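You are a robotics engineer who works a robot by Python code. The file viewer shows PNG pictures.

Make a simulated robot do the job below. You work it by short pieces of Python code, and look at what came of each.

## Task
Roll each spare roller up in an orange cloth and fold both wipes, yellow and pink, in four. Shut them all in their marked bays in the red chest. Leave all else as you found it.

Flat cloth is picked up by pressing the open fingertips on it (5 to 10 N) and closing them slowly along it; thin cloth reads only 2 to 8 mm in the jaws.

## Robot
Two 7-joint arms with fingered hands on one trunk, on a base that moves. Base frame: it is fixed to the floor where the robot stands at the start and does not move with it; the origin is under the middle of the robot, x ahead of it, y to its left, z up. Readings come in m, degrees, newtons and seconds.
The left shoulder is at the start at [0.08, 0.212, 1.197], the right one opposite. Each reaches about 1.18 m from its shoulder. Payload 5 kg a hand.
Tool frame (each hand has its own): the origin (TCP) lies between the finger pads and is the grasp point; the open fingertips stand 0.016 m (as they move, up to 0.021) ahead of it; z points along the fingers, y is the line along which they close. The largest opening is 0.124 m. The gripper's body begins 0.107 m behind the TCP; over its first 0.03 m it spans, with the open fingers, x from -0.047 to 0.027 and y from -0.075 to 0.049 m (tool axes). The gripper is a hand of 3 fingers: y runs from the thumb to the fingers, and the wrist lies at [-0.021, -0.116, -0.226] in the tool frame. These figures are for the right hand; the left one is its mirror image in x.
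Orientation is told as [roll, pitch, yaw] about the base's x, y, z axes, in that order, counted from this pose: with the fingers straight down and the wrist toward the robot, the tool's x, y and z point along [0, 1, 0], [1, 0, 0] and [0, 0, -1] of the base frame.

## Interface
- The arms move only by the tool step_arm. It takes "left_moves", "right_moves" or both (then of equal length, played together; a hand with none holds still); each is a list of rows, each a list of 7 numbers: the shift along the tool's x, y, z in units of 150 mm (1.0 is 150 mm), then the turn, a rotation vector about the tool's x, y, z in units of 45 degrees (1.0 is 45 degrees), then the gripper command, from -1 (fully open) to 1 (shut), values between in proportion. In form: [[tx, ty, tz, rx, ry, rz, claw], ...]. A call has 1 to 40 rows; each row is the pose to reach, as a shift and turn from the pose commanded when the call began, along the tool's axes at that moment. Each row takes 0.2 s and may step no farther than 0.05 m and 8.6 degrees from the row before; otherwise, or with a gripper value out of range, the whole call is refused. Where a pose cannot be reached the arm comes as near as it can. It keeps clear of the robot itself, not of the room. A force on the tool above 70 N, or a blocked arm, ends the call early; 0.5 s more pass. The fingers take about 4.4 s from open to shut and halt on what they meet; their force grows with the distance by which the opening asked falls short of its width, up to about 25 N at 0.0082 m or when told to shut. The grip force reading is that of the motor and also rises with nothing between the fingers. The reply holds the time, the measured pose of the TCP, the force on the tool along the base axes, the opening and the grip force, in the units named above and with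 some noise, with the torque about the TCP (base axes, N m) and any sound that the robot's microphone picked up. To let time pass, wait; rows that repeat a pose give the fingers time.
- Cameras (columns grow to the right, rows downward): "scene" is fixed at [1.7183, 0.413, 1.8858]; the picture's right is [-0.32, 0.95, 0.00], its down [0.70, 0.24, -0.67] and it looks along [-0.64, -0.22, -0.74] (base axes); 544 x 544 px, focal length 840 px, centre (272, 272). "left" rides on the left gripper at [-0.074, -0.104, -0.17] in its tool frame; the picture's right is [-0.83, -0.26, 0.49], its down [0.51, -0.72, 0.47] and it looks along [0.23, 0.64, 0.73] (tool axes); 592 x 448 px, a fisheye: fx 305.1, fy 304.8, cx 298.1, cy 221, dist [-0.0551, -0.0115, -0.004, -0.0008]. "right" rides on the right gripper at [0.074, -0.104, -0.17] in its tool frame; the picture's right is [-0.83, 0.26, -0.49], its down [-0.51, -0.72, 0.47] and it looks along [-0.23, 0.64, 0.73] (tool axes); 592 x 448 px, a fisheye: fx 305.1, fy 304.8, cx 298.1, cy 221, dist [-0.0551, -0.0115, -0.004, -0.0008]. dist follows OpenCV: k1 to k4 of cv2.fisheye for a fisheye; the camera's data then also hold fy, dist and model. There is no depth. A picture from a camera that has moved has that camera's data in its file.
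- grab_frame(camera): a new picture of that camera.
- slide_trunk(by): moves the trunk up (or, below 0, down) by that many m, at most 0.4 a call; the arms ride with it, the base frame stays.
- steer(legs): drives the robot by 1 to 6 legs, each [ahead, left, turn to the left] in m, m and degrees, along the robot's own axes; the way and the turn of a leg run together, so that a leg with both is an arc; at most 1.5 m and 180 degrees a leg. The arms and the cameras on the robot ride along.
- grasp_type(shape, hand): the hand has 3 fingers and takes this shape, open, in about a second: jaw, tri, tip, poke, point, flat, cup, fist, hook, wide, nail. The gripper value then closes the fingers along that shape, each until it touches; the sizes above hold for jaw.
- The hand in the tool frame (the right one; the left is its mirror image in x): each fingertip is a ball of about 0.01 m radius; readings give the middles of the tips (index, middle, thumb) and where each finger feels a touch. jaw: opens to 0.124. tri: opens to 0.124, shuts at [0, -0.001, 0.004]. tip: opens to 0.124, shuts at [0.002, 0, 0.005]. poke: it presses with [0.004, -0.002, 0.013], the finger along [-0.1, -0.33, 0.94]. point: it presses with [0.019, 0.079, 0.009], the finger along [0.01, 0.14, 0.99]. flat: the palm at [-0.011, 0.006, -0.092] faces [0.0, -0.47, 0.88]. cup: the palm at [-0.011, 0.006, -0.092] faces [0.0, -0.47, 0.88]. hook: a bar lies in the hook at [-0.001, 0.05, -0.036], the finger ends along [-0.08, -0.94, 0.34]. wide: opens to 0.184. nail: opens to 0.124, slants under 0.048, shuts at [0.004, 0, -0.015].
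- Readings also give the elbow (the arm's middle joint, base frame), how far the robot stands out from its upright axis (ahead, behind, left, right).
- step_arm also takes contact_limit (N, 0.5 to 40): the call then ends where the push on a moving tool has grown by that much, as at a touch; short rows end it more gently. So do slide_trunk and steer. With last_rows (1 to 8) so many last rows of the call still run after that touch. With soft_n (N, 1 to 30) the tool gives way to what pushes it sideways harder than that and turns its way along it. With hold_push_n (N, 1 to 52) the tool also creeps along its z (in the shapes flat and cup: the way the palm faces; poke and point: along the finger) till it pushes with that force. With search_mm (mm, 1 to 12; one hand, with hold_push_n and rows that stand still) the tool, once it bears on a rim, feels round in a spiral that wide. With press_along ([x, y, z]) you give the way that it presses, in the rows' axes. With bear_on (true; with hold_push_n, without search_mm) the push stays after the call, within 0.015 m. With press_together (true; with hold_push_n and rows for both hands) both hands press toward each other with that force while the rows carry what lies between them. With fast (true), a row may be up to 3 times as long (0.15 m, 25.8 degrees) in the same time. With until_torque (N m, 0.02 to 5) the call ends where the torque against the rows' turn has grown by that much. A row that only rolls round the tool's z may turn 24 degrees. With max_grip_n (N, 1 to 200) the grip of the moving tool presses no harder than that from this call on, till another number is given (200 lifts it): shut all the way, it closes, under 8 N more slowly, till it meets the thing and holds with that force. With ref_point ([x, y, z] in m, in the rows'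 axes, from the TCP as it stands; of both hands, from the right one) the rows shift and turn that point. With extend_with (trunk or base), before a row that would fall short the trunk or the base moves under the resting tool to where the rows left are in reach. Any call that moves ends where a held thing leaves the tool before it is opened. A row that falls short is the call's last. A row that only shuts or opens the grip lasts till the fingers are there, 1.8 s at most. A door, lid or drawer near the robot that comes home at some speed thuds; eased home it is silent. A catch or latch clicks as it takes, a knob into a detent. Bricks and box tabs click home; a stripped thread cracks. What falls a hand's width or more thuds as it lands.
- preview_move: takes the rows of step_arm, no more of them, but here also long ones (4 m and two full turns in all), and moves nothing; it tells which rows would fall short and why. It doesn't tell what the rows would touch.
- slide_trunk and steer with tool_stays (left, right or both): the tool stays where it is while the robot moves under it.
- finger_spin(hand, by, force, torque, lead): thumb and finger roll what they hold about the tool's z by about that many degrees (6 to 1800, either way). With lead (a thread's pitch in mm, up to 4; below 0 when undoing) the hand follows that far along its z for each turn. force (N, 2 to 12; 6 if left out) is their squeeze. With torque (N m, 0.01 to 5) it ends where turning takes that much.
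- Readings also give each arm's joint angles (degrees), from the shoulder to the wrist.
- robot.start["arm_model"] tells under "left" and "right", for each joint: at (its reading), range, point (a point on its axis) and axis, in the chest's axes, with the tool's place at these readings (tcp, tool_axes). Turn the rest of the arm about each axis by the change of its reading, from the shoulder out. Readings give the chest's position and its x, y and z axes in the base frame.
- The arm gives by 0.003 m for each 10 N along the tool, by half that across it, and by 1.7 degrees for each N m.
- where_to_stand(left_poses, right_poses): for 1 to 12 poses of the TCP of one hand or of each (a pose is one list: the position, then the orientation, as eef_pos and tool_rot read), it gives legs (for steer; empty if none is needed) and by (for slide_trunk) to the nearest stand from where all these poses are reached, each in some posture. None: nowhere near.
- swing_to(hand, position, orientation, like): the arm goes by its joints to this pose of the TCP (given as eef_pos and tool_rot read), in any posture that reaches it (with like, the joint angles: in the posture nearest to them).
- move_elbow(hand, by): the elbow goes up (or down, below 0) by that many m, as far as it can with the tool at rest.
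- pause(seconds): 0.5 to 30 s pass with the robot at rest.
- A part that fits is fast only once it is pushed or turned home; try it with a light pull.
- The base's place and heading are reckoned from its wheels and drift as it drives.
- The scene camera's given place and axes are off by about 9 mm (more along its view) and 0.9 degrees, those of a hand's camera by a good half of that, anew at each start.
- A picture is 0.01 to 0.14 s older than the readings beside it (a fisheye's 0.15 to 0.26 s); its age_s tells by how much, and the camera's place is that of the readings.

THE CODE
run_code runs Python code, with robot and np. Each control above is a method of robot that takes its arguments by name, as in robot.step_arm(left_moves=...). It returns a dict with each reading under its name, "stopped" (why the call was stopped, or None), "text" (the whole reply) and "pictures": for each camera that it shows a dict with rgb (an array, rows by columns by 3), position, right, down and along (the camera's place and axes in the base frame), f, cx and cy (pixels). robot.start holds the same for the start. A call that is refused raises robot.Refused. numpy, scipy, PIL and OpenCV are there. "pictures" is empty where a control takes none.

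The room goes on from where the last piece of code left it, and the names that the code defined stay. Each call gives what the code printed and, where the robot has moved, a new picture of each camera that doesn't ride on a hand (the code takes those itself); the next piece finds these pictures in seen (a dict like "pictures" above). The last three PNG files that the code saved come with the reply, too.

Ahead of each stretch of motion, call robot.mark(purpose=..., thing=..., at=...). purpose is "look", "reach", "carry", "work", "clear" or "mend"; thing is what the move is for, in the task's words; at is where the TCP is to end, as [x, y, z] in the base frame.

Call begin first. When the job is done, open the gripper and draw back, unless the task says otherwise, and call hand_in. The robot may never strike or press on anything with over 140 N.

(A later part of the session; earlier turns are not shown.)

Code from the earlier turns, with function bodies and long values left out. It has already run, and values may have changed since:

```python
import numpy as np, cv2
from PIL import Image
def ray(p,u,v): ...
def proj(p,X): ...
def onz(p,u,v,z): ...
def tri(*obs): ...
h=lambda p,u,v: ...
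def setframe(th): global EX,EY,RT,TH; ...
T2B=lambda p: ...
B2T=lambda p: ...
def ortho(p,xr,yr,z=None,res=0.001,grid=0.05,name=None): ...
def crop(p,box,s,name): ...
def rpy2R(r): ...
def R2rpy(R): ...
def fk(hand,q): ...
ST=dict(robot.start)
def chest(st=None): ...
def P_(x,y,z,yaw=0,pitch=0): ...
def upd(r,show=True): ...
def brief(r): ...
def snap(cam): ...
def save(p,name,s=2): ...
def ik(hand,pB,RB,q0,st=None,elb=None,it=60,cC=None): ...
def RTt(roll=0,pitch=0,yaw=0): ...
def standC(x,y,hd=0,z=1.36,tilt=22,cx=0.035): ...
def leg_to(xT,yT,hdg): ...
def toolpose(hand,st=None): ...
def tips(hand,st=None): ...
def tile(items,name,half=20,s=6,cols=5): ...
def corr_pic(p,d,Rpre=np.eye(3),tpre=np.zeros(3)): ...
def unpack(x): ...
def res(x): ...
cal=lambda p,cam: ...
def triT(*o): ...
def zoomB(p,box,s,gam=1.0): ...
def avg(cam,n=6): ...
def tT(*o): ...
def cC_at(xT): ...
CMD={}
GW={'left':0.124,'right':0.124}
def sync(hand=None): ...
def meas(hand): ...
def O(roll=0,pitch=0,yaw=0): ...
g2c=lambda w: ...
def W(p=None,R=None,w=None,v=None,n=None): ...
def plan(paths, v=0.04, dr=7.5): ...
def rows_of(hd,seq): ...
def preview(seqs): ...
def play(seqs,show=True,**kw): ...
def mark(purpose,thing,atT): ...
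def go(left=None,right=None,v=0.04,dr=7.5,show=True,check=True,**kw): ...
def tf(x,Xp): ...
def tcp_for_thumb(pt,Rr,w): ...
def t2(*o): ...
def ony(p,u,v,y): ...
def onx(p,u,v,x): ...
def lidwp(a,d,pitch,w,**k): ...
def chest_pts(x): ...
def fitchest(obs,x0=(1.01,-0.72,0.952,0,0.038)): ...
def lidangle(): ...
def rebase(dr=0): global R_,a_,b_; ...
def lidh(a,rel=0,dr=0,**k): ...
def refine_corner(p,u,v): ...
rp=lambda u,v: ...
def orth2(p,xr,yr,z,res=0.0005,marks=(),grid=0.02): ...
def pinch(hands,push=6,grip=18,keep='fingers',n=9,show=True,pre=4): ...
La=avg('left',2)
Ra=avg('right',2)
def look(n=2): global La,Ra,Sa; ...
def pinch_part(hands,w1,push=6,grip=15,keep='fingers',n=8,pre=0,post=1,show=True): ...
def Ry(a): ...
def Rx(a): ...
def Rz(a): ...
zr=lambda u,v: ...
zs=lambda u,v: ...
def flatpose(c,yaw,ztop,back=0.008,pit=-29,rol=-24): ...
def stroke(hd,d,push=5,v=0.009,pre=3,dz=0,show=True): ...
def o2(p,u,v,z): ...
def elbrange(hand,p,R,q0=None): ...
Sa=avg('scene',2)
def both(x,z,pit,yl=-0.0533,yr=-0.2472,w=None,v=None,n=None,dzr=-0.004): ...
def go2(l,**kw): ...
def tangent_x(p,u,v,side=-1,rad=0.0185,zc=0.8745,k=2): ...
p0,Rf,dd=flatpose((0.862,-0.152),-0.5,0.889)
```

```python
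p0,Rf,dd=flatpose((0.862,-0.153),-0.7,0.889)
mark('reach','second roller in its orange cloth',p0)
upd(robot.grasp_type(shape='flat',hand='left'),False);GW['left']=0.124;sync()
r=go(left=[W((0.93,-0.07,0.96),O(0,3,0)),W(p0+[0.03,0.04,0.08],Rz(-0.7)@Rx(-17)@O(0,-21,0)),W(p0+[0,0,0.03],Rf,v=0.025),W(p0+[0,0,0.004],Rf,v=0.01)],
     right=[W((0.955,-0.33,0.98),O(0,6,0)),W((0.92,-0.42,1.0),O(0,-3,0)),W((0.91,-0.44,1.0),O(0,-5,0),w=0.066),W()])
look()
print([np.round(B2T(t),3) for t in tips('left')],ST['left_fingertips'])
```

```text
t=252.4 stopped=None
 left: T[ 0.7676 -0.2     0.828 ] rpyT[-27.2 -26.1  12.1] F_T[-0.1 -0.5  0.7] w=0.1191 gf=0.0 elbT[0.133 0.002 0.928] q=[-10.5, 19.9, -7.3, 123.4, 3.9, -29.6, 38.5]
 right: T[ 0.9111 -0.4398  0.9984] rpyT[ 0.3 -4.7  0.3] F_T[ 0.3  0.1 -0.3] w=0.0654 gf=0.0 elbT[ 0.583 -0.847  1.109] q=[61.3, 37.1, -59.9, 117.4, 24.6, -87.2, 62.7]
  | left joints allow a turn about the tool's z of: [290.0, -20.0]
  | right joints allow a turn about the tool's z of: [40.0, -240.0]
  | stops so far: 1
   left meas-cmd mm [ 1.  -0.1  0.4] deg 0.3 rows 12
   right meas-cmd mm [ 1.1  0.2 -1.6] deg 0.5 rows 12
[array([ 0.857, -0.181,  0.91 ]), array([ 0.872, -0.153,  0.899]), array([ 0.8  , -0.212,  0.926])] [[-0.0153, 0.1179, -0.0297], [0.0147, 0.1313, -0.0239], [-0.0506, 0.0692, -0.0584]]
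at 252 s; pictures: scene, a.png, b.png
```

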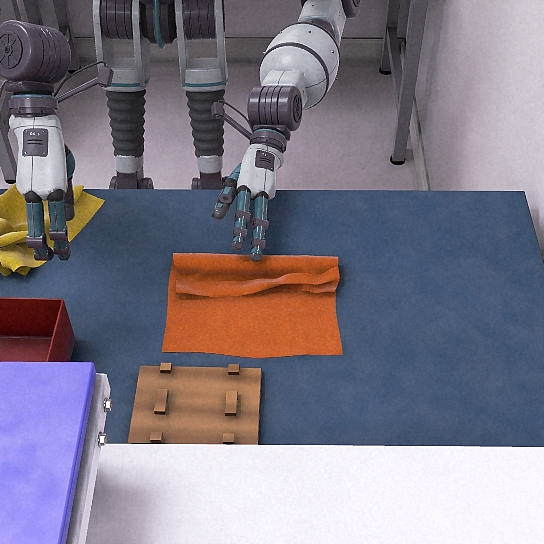

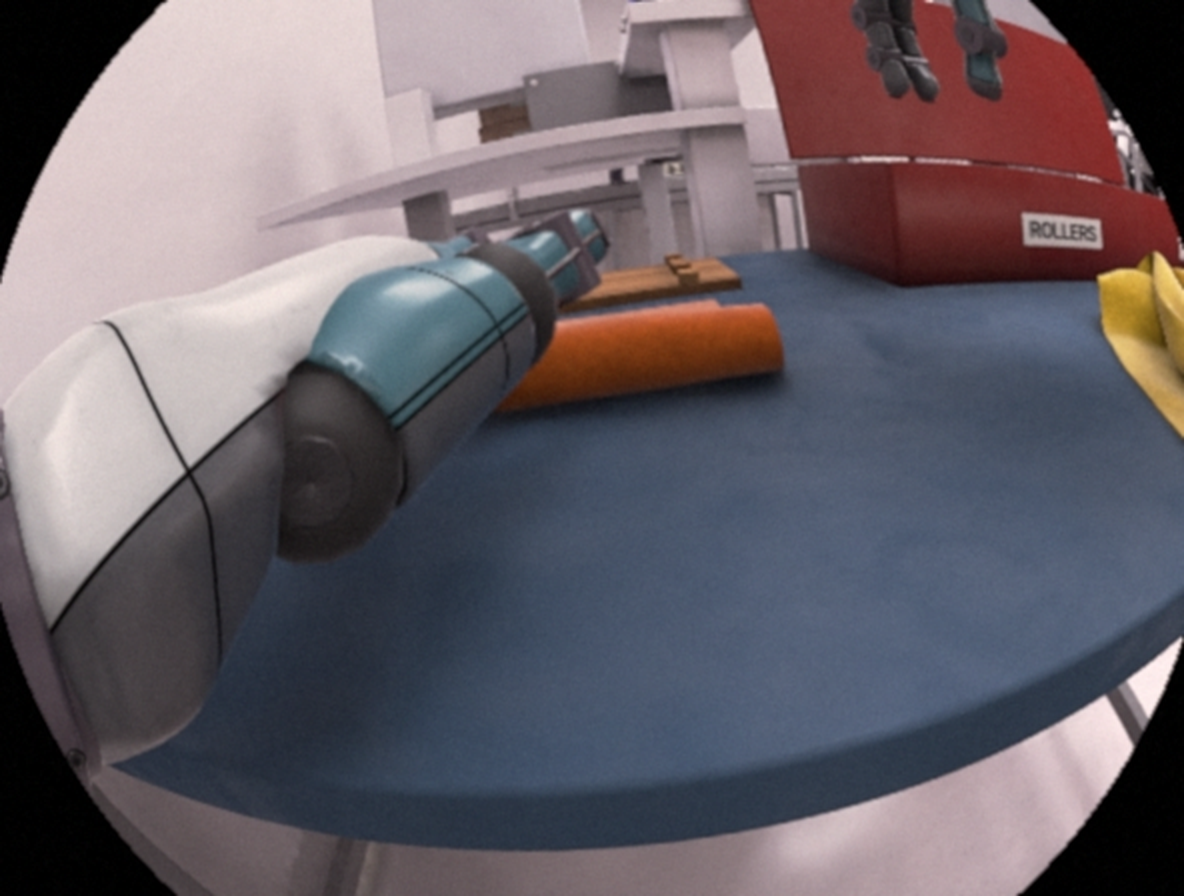

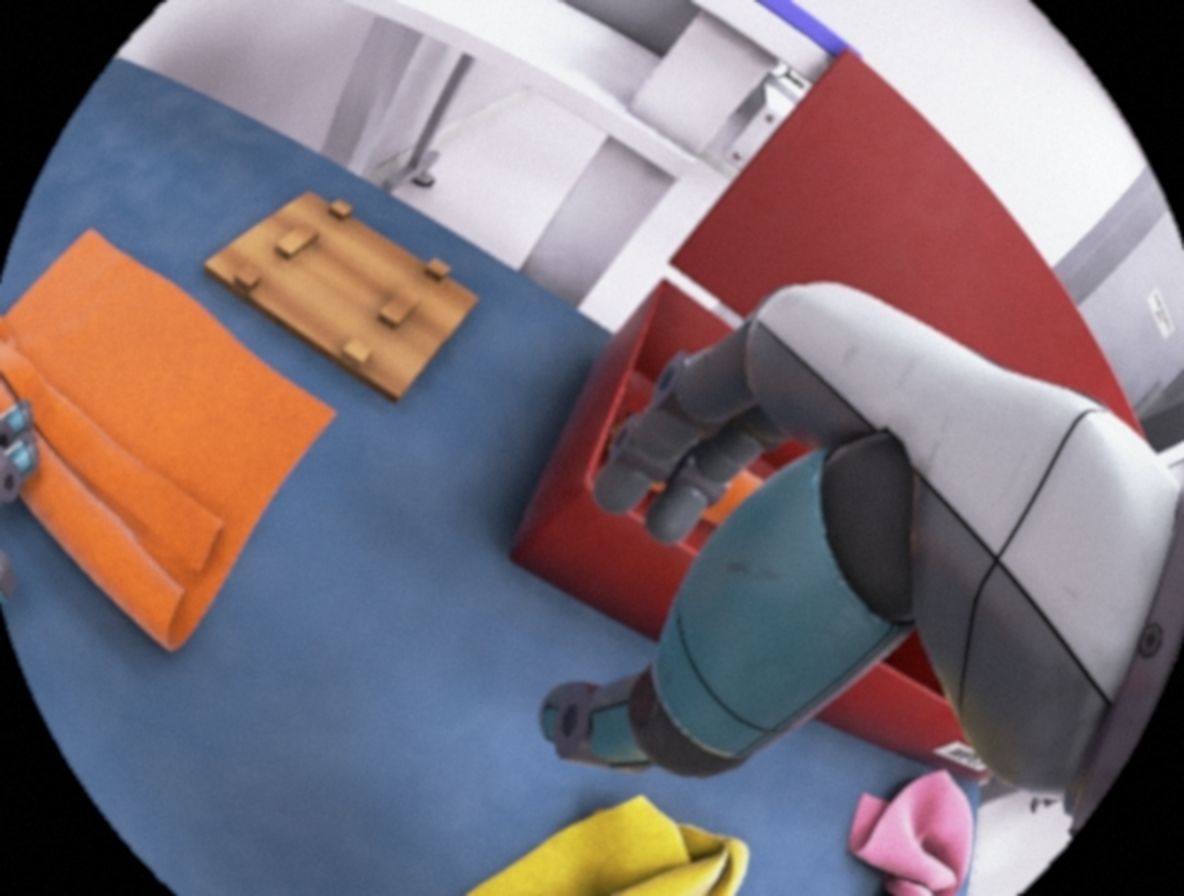

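```python
print('wrist',CMD['left'][0]+Rf@np.array([0.021,-0.116,-0.226]))
mark('work','second roller in its orange cloth',p0+dd*0.15)
upd(robot.move_elbow(hand='left',by=0.08),False);sync('left')
CMD['left']=(CMD['left'][0],CMD['left'][1])
r=stroke('left',dd*0.15,pre=3,dz=-0.009)
look()
```

```text
wrist [ 0.5565 -0.1206  0.9483]
t=258.9 stopped=None
 left: T[ 0.9176 -0.2018  0.8099] rpyT[-26.6 -26.4  11.9] F_T[-0.  -0.5  3.3] w=0.1191 gf=0.0 elbT[0.347 0.128 0.981] q=[18.5, 39.3, -35.2, 106.0, -16.2, -32.3, 83.1]
 right: T[ 0.9106 -0.4399  0.9984] rpyT[ 0.3 -4.7  0.3] F_T[ 0.1  0.1 -0.3] w=0.0654 gf=0.0 elbT[ 0.583 -0.848  1.11 ] q=[61.1, 37.1, -60.0, 117.3, 24.6, -87.1, 62.8]
  | left_touch: [-, [0.0188, 0.0467, -0.0809], -]
  | left joints allow a turn about the tool's z of: [300.0, -150.0]
  | stops so far: 1
   left meas-cmd mm [0. 0. 0.] deg 0.0 rows 20
at 259 s; pictures: scene, a.png, b.png
```

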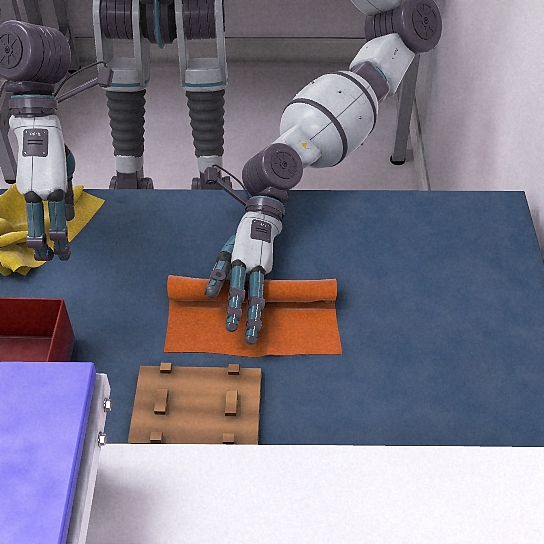

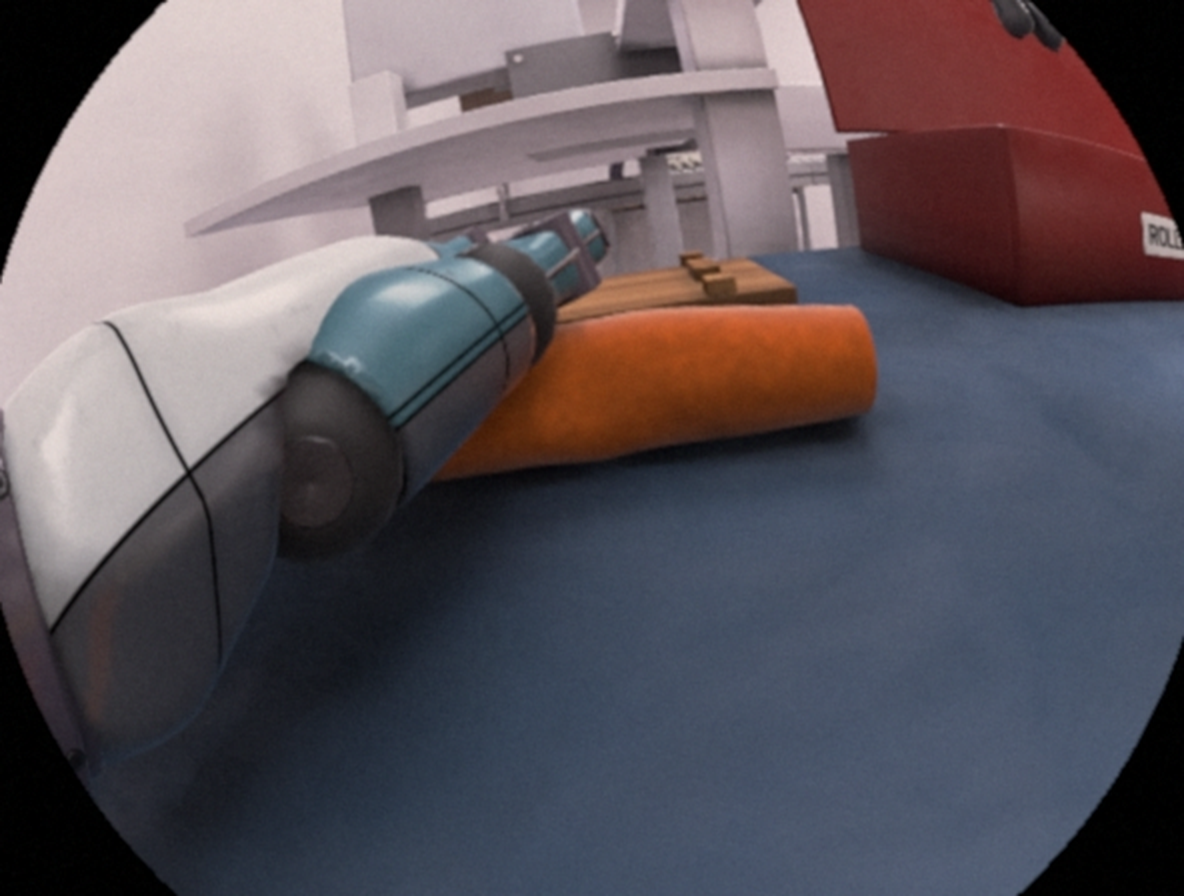

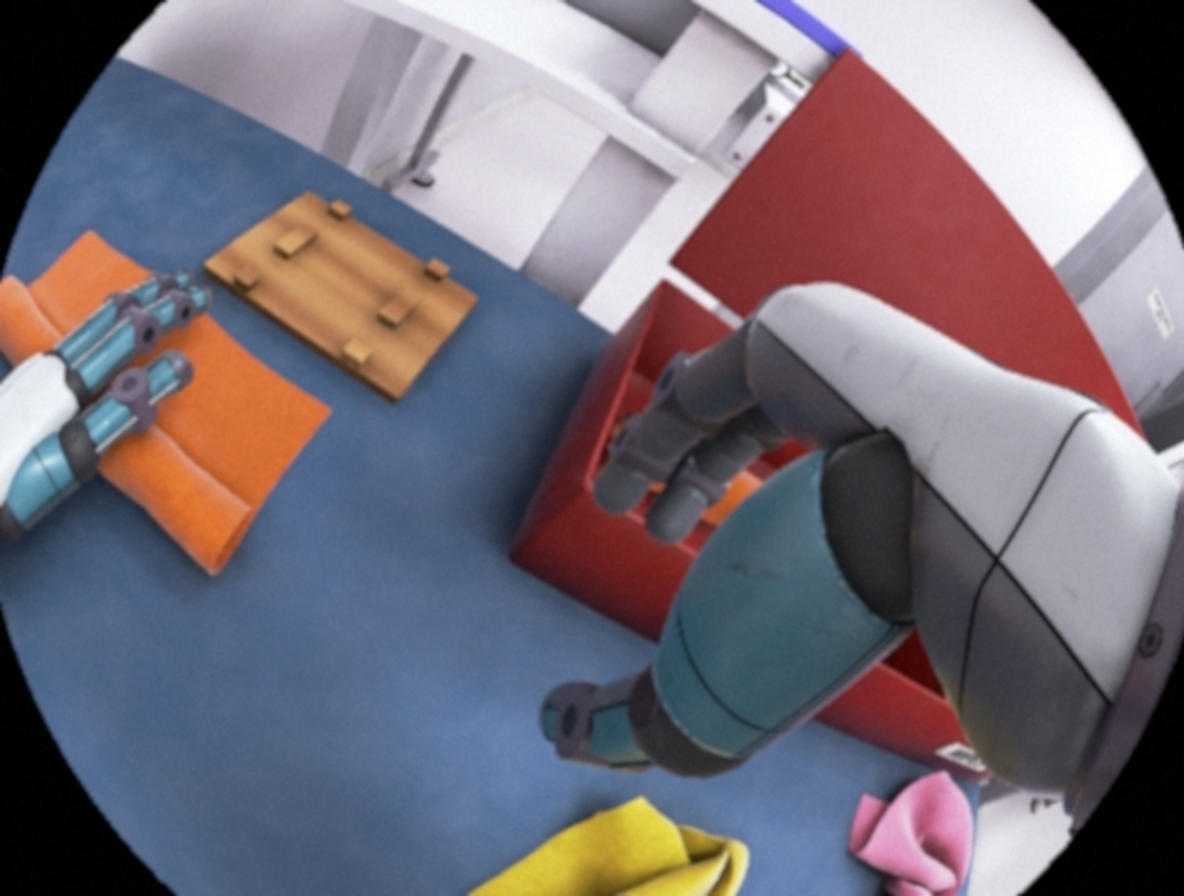

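```python
p1,Rf,dd=flatpose((0.928,-0.153),-1.0,0.8895)
mark('work','second roller in its orange cloth',p1+dd*0.15)
pc=CMD['left'][0]
r=go(left=[W(pc+[0,0,0.022],Rf,v=0.008),W(p1+[0.03,0,0.02],Rf,v=0.02),W(p1+[0,0,0.013],Rf,v=0.015)])
look();sync('left')
print([tangent_x(Sa,u,v,k=1,rad=0.019) for u,v in[(190,277),(310,280)]])
Image.fromarray(np.vstack([zoomB(Sa,(150,250,360,380),5,0.8)])).save('a.png')
print([np.round(B2T(t),3) for t in tips('left')])
```

```text
t=261.2 stopped=None
 left: T[ 0.8324 -0.1999  0.8361] rpyT[-27.7 -26.2  11.9] F_T[-0.3 -0.7  0.3] w=0.1191 gf=0.1 elbT[0.28  0.16  0.999] q=[8.0, 43.8, -31.3, 118.2, -19.8, -35.2, 86.3]
 right: T[ 0.9108 -0.4399  0.9985] rpyT[ 0.3 -4.7  0.3] F_T[ 0.2  0.  -0.3] w=0.0654 gf=0.0 elbT[ 0.583 -0.848  1.11 ] q=[61.2, 37.1, -60.0, 117.4, 24.6, -87.2, 62.7]
  | left joints allow a turn about the tool's z of: [300.0, -130.0]
  | stops so far: 1
   left meas-cmd mm [ 0.1 -0.5 -1. ] deg 0.7 rows 8
[array([ 0.915, -0.255]), array([ 0.92 , -0.062])]
[array([ 0.921, -0.181,  0.918]), array([ 0.936, -0.152,  0.906]), array([ 0.864, -0.211,  0.934])]
at 261 s; pictures: scene, b.png, a.png
```

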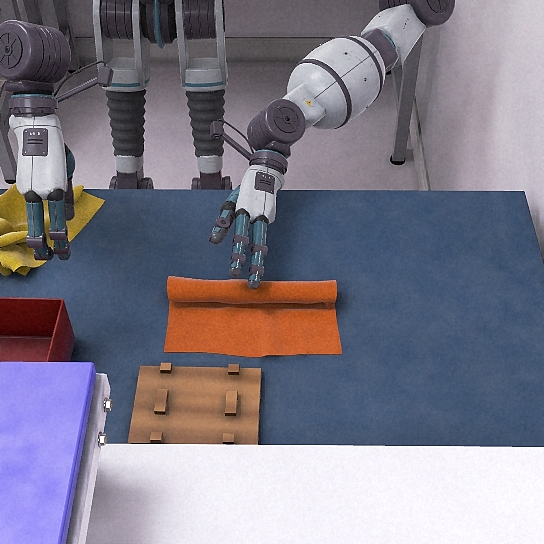

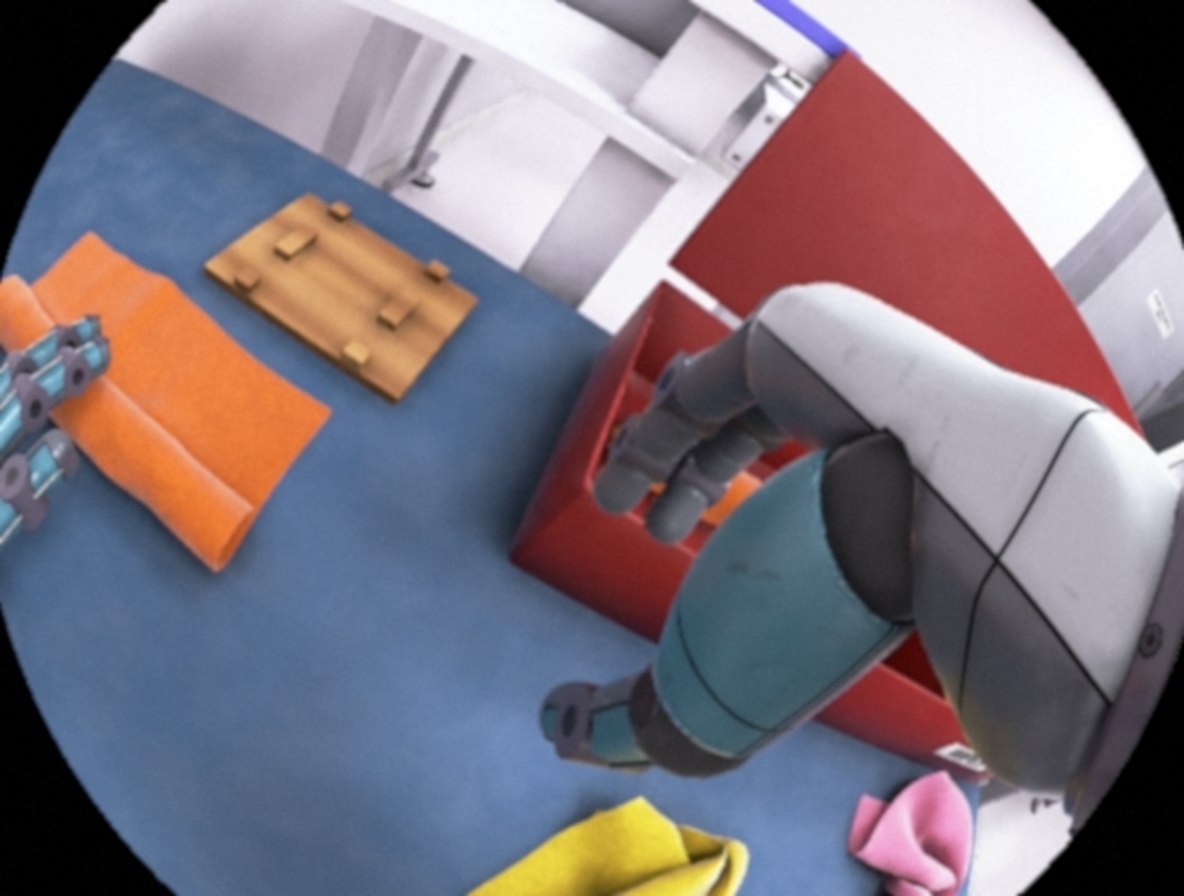

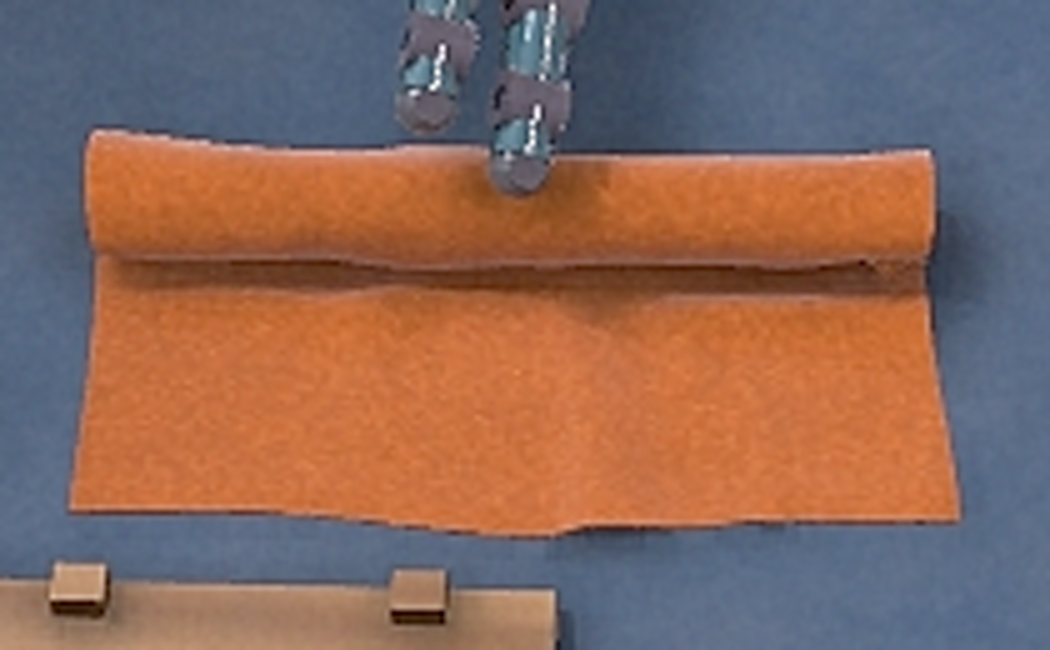

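```python
p1,Rf,dd=flatpose((0.920,-0.153),-1.0,0.8895)
r=go(left=[W(p1+[0,0,0.004],Rf,v=0.008)],show=False)
r=stroke('left',dd*0.188,pre=3,dz=-0.011)
look()
Image.fromarray(np.vstack([zoomB(Sa,(150,280,360,410),5,0.8)])).save('c.png')
print([np.round(B2T(t),3) for t in tips('left')])
```

```text
t=267.1 stopped=None
 left: T[ 1.0121 -0.2015  0.8098] rpyT[-26.2 -26.6  11.4] F_T[-1.2 -0.7  5. ] w=0.1191 gf=0.1 elbT[0.421 0.098 0.981] q=[29.4, 35.1, -37.9, 93.7, -8.8, -28.6, 76.9]
 right: T[ 0.9102 -0.44    0.9986] rpyT[ 0.3 -4.7  0.3] F_T[ 0.2 -0.2 -0.2] w=0.0654 gf=0.0 elbT[ 0.583 -0.848  1.109] q=[61.2, 37.1, -60.0, 117.4, 24.6, -87.2, 62.8]
  | left joints allow a turn about the tool's z of: [310.0, -250.0]
  | stops so far: 1
   left meas-cmd mm [0. 0. 0.] deg 0.0 rows 24
[array([ 1.101, -0.184,  0.892]), array([ 1.115, -0.156,  0.881]), array([ 1.044, -0.215,  0.908])]
at 267 s; pictures: scene, a.png, b.png, c.png
```

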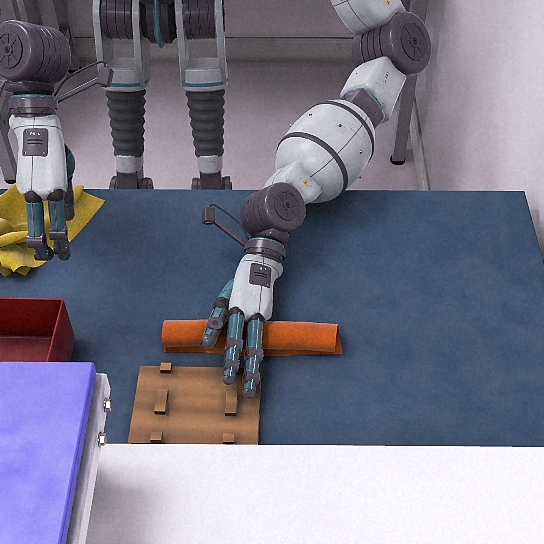

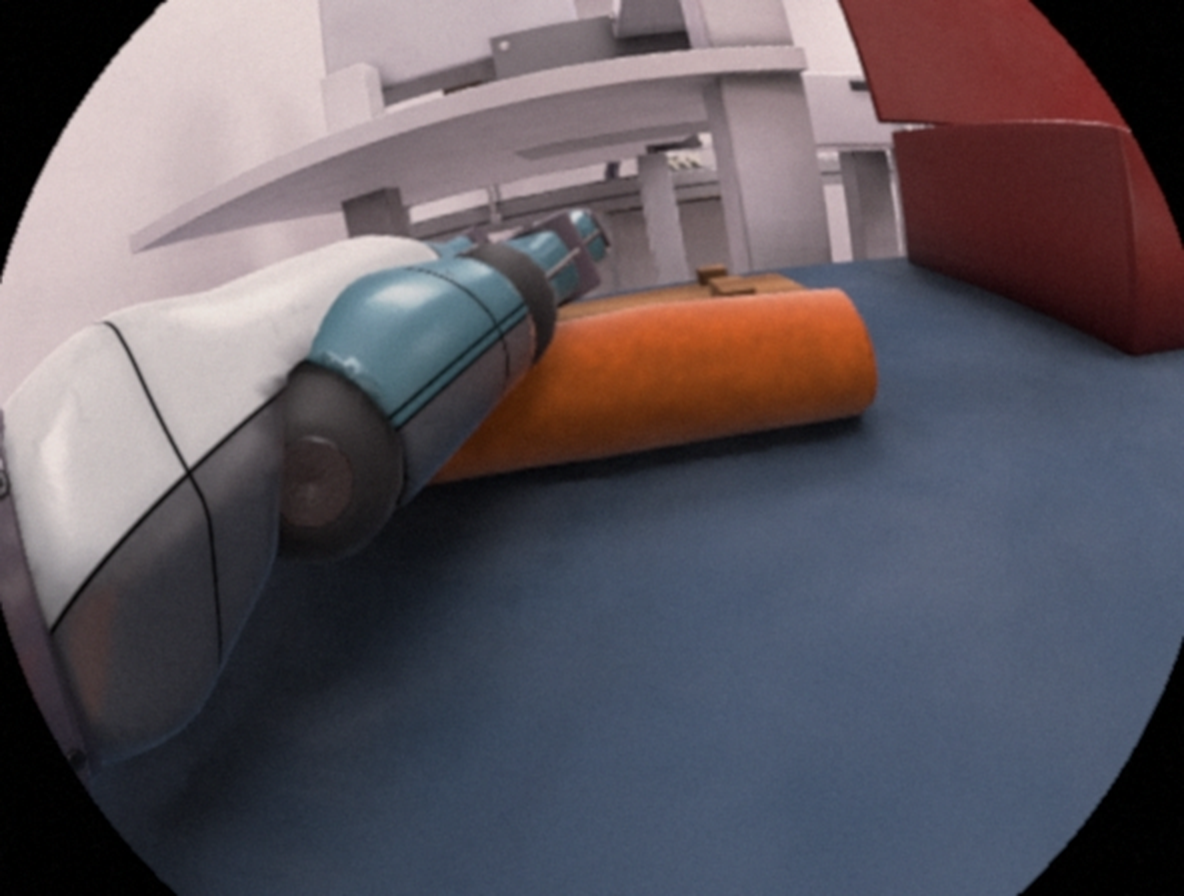

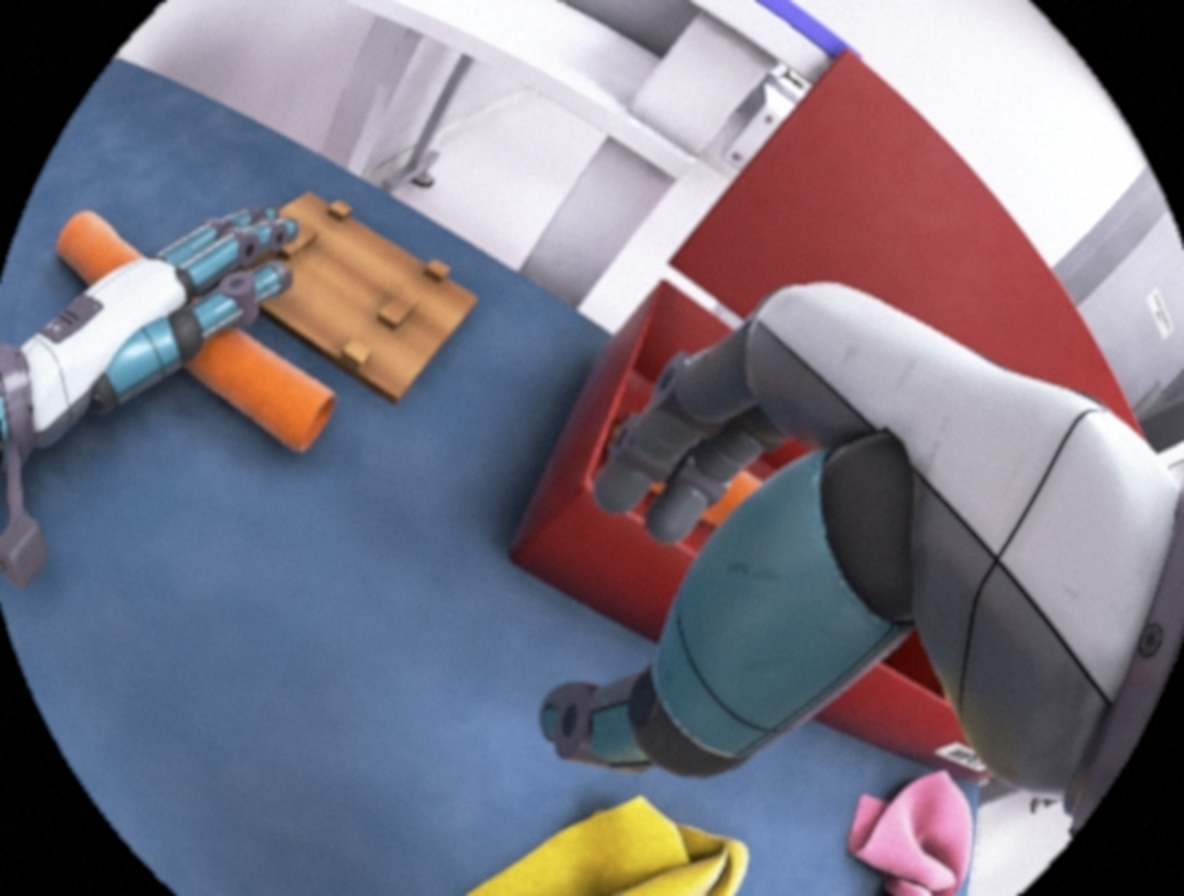

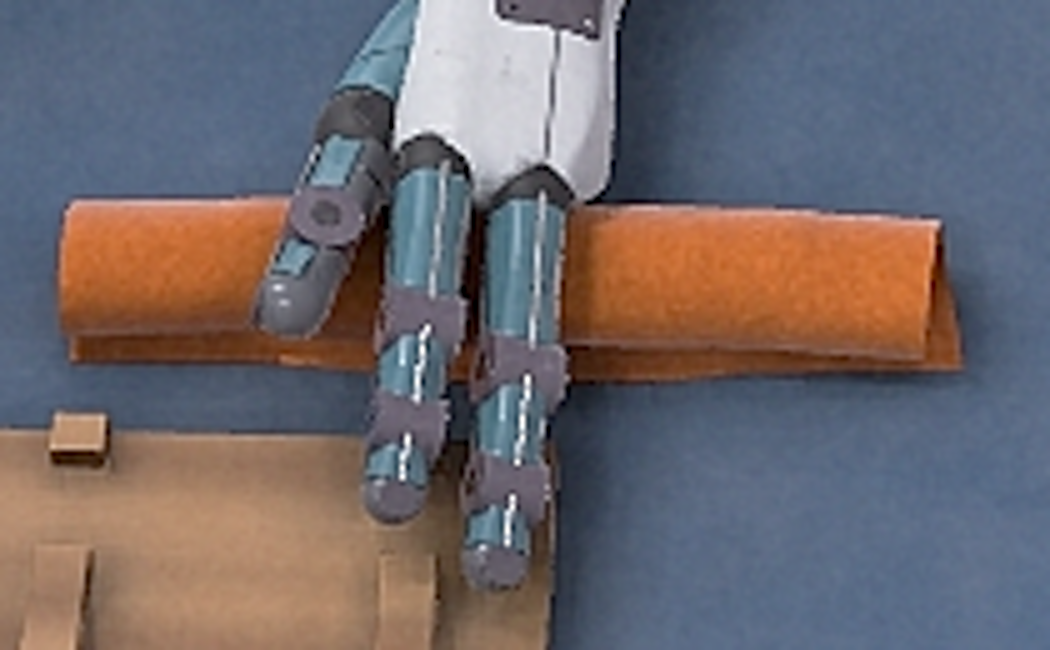

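```python
pc=CMD['left'][0]
mark('clear','second roller in its orange cloth',(0.86,0.03,0.97))
r=go(left=[W(pc+[-0.004,0,0.012],Rf,v=0.005),W(pc+[-0.02,0.02,0.06],Rf,v=0.02),W((0.90,-0.04,0.94),Rx(-8)@O(0,-12,0)),W((0.86,0.03,0.97),O(0,-3,0))],show=False)
upd(robot.grasp_type(shape='jaw',hand='left'));GW['left']=0.124;sync()
Sa=avg('scene',3)
Image.fromarray(np.vstack([zoomB(Sa,(150,280,360,410),5,0.8)])).save('c.png')
```

```text
t=270.8 stopped=None
 left: T[ 0.8829 -0.0105  0.9486] rpyT[-5.2 -8.3  0.9] F_T[-0.2 -0.4  0.4] w=0.1185 gf=0.2 elbT[0.381 0.287 1.215] q=[40.3, 71.5, -45.8, 117.5, 34.7, -49.0, 57.0]
 right: T[ 0.9107 -0.4402  0.9982] rpyT[ 0.3 -4.6  0.3] F_T[ 0.2  0.2 -0.3] w=0.0654 gf=0.0 elbT[ 0.583 -0.848  1.109] q=[61.2, 37.1, -60.0, 117.4, 24.6, -87.2, 62.7]
  | the left forearm leant on something, up to 5 N
  | stops so far: 2
at 271 s; pictures: scene, c.png
```

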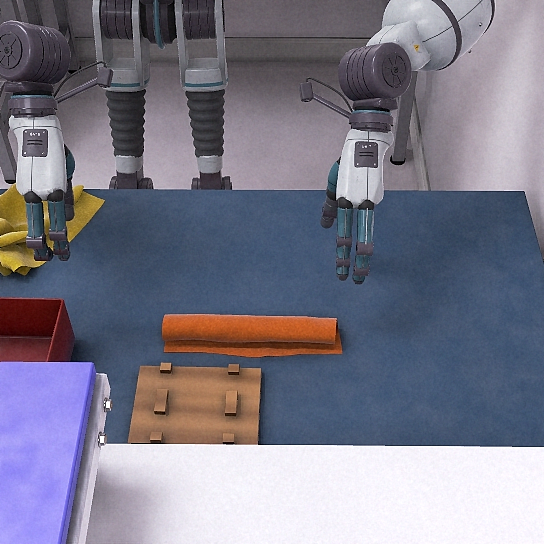

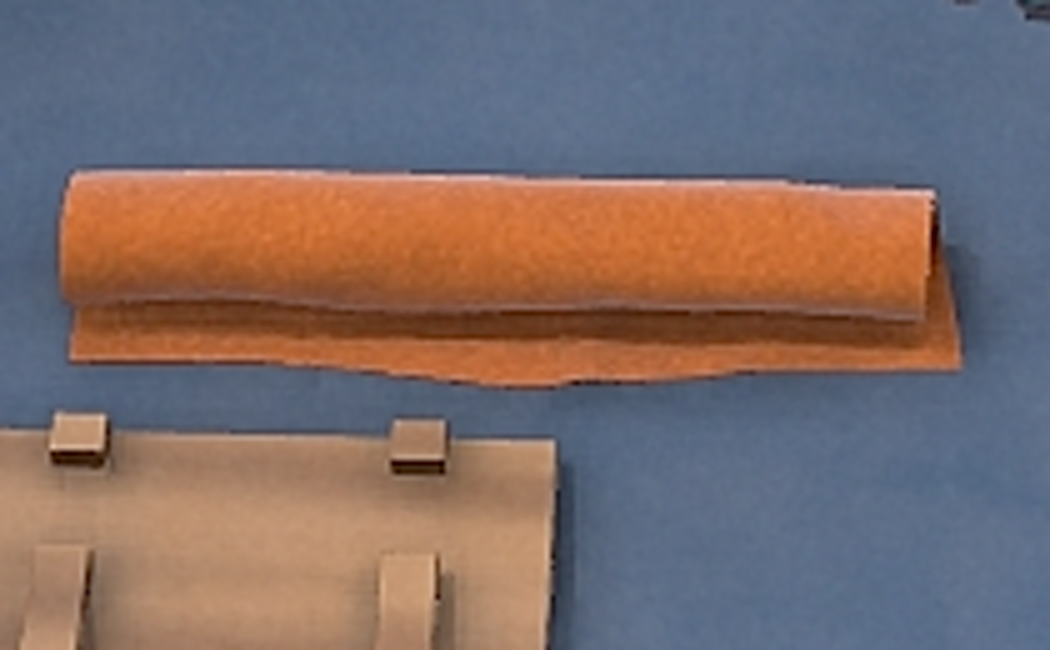

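```python
print(r['text'][-700:])
mark('mend','left elbow off the wall',CMD['left'][0])
upd(robot.move_elbow(hand='left',by=-0.22));sync()
Sa=avg('scene',3)
print([tangent_x(Sa,u,v,k=1,rad=0.022,zc=0.878) for u,v in[(175,313.8),(250,315.3),(325,317.3)]],[tangent_x(Sa,u,v,k=1,rad=0.022,zc=0.878,side=1) for u,v in[(175,340),(250,341.7),(325,343)]])
print('ends',[np.round(B2T(onz(Sa,u,v,0.885)),3) for u,v in[(162,328),(336,330)]],'tail',[np.round(B2T(onz(Sa,u,v,0.857)),3) for u,v in[(164,352),(257,357),(342,354)]],'rack',[np.round(B2T(onz(Sa,u,v,0.865)),3) for u,v in[(200,366.5),(261,367.5)]])
```

```text
ght_shape: jaw
right_fingertips: [[0.0078, 0.0433, 0.0057], [-0.0164, 0.043, 0.0045], [-0.0009, -0.044, 0.0032]]
right_joint angles: [61.2, 37.1, -60.0, 117.4, 24.6, -87.2, 62.7]
right_elbow: [0.803, -0.643, 1.109]
left joints allow a turn about the tool's z of: [210.0, -120.0]
the left forearm leant on something, up to 47 N
trunk travel left (down, up): [-0.541, 0.023]
robot x, y, heading: [0.3459, -0.2805, 16.3]
stands out: [0.77, 0.26, 0.75, 0.56]
chest position: [0.3486, -0.2816, 1.3622]
chest axes: [[0.9375, 0.2769, -0.2106], [-0.2831, 0.9591, 0.0005], [0.2021, 0.0591, 0.9776]]
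stops so far: 2
stopped in row 12 (left hand): the arm was blocked; the commanded pose is now the measured one
t=273.1 stopped=None
 left: T[ 0.8831 -0.0098  0.949 ] rpyT[-5.3 -8.4  0.7] F_T[-0.  -0.4  0.6] w=0.1161 gf=0.0 elbT[0.338 0.159 1.004] q=[16.7, 41.8, -2.3, 117.5, 33.8, -68.9, 23.5]
 right: T[ 0.911  -0.4398  0.9991] rpyT[ 0.3 -4.7  0.3] F_T[0.2 0.  0. ] w=0.0654 gf=0.0 elbT[ 0.583 -0.848  1.109] q=[61.3, 37.1, -59.9, 117.5, 24.6, -87.3, 62.7]
  | the left forearm leant on something, up to 6 N
  | stops so far: 2
[array([ 0.997, -0.272]), array([ 0.999, -0.156]), array([ 1.002, -0.04 ])] [array([ 0.991, -0.268]), array([ 0.994, -0.154]), array([ 0.995, -0.041])]
ends [array([ 1.002, -0.289,  0.885]), array([ 1.003, -0.025,  0.885])] tail [array([ 1.026, -0.286,  0.857]), array([ 1.034, -0.144,  0.857]), array([ 1.028, -0.015,  0.857])] rack [array([ 1.058, -0.228,  0.865]), array([ 1.059, -0.137,  0.865])]
at 274 s; pictures: scene
```

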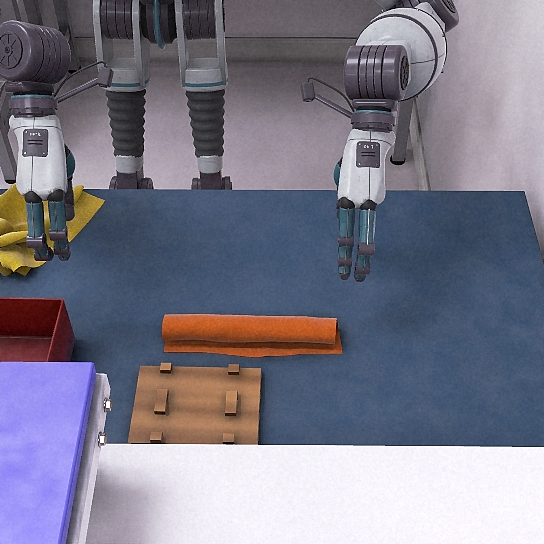

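```python
mark('reach','second roller in its orange cloth',(0.994,-0.153,0.8665))
Rg=Rz(-1)@O(0,-3,0)
r=go(right=[W((0.96,-0.28,0.975),Rg,w=0.068),W((0.992,-0.165,0.935),Rg,v=0.03),W((0.994,-0.153,0.905),Rg,v=0.018)])
print(r['text'].count('leant'))
look()
print([np.round(B2T(t),3) for t in tips('right')])
```

```text
t=276.8 stopped=None
 left: T[ 0.8828 -0.0102  0.9484] rpyT[-5.2 -8.3  0.8] F_T[ 0.1 -0.6  0.3] w=0.1161 gf=0.1 elbT[0.338 0.159 1.004] q=[16.6, 41.8, -2.4, 117.4, 33.6, -68.8, 23.6]
 right: T[ 0.9934 -0.1526  0.9046] rpyT[-0.  -3.1 -0.7] F_T[0.  0.1 0.2] w=0.0663 gf=0.0 elbT[ 0.664 -0.565  1.084] q=[65.8, 1.8, -69.4, 78.3, 13.3, -81.9, 67.1]
  | right joints allow a turn about the tool's z of: [80.0, -140.0]
  | stops so far: 2
   right meas-cmd mm [-0.6  0.4 -0.4] deg 0.3 rows 11
0
[array([ 1.037, -0.145,  0.901]), array([ 1.036, -0.17 ,  0.902]), array([ 0.95 , -0.153,  0.899])]
at 278 s; pictures: scene, a.png, b.png
```

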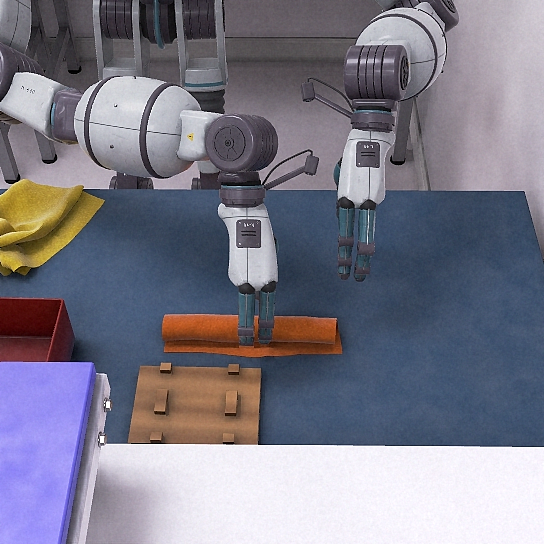

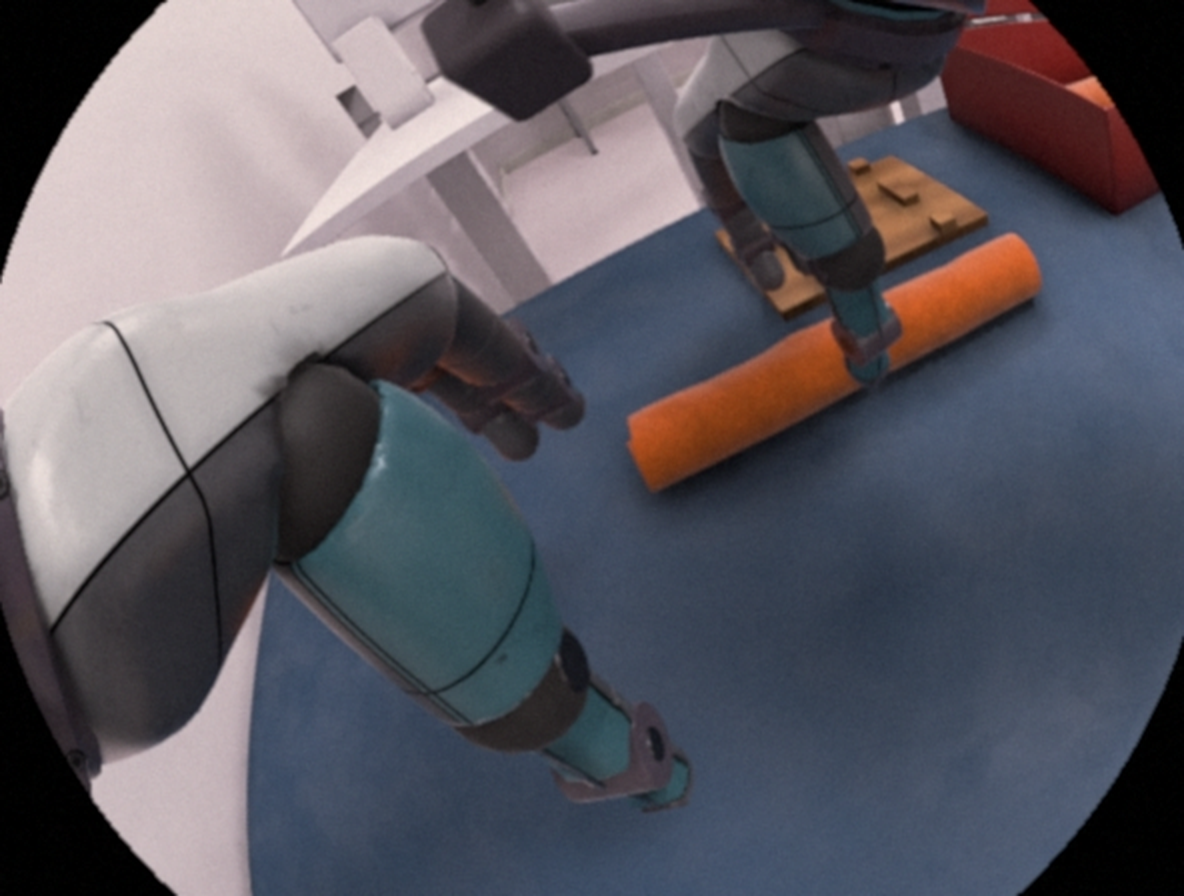

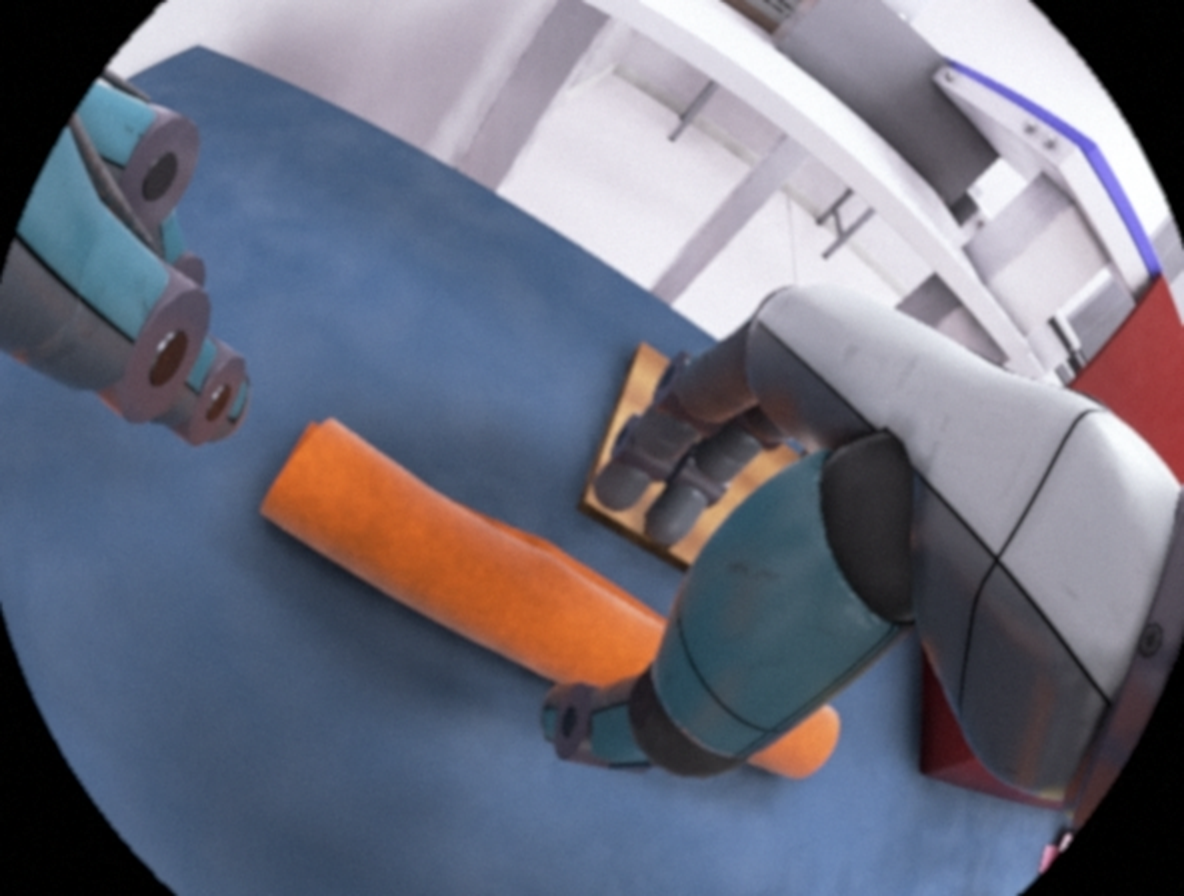

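```python
a=[tangent_x(Ra,u,v,rad=0.022,zc=0.872) for u,v in[(400,594),(500,657)]];b=[tangent_x(Ra,u,v,rad=0.022,zc=0.872,side=1) for u,v in[(430,488),(560,562)]]
print(a,b,o2(Ra,290,465,0.885),o2(Ra,828,742,0.88))
xc=float(np.clip(np.mean([t[0] for t in a+b]),0.990,0.998));print(xc)
r=go(right=[W((xc,-0.153,0.8675),Rg,v=0.01),W(None,None,w=0.026,n=9),W(None,None,w=0.0,n=3)],max_grip_n=25)
mark('carry','second roller in its orange cloth',(1.06,-0.608,0.876))
r=go(right=[W((xc,-0.153,0.884),Rg,v=0.005)],max_grip_n=25)
print(ST['right_wrist_torque'],B2T(ST['right_wrist_torque']))
look()
```

```text
[array([ 0.993, -0.092]), array([ 0.988, -0.133])] [array([ 0.987, -0.084]), array([ 0.987, -0.143])] [ 0.983 -0.037  0.885] [ 0.981 -0.298  0.88 ]
0.99
t=285.1 stopped=None
 left: T[ 0.883  -0.01    0.9483] rpyT[-5.2 -8.3  0.8] F_T[ 0.1 -0.4  0.3] w=0.1161 gf=0.1 elbT[0.338 0.159 1.004] q=[16.7, 41.8, -2.4, 117.5, 33.7, -68.9, 23.7]
 right: T[ 0.99   -0.1524  0.8674] rpyT[ 0.  -3.1 -1.1] F_T[0.7 0.2 0.2] w=0.0333 gf=25.1 elbT[ 0.656 -0.564  1.073] q=[64.4, 1.6, -71.3, 76.1, 12.0, -79.3, 69.0]
  | left_mean force: [0.02, -0.52, 0.3]
  | right_mean force: [0.18, 0.0, 0.07]
  | right joints allow a turn about the tool's z of: [50.0, -130.0]
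  | stops so far: 2
   right meas-cmd mm [-0.   0.6 -0.1] deg 0.1 rows 16
t=286.5 stopped=None
 left: T[ 0.8832 -0.01    0.9483] rpyT[-5.2 -8.3  0.8] F_T[-0.2 -0.6  0.5] w=0.1161 gf=0.0 elbT[0.339 0.16  1.004] q=[16.7, 41.8, -2.4, 117.5, 33.7, -68.9, 23.7]
 right: T[ 0.9897 -0.1525  0.8842] rpyT[-0.  -3.  -1.2] F_T[-0.8 -0.1 -3.5] w=0.0324 gf=25.1 elbT[ 0.66  -0.565  1.077] q=[65.0, 1.8, -70.4, 77.5, 12.5, -80.9, 68.5]
  | right joints allow a turn about the tool's z of: [80.0, -140.0]
  | stops so far: 2
   right meas-cmd mm [-0.3  0.5  0.2] deg 0.2 rows 4
[0.04, 0.01, -0.02] [ 0.0412 -0.002  -0.02  ]
at 288 s; pictures: scene, a.png, b.png
```

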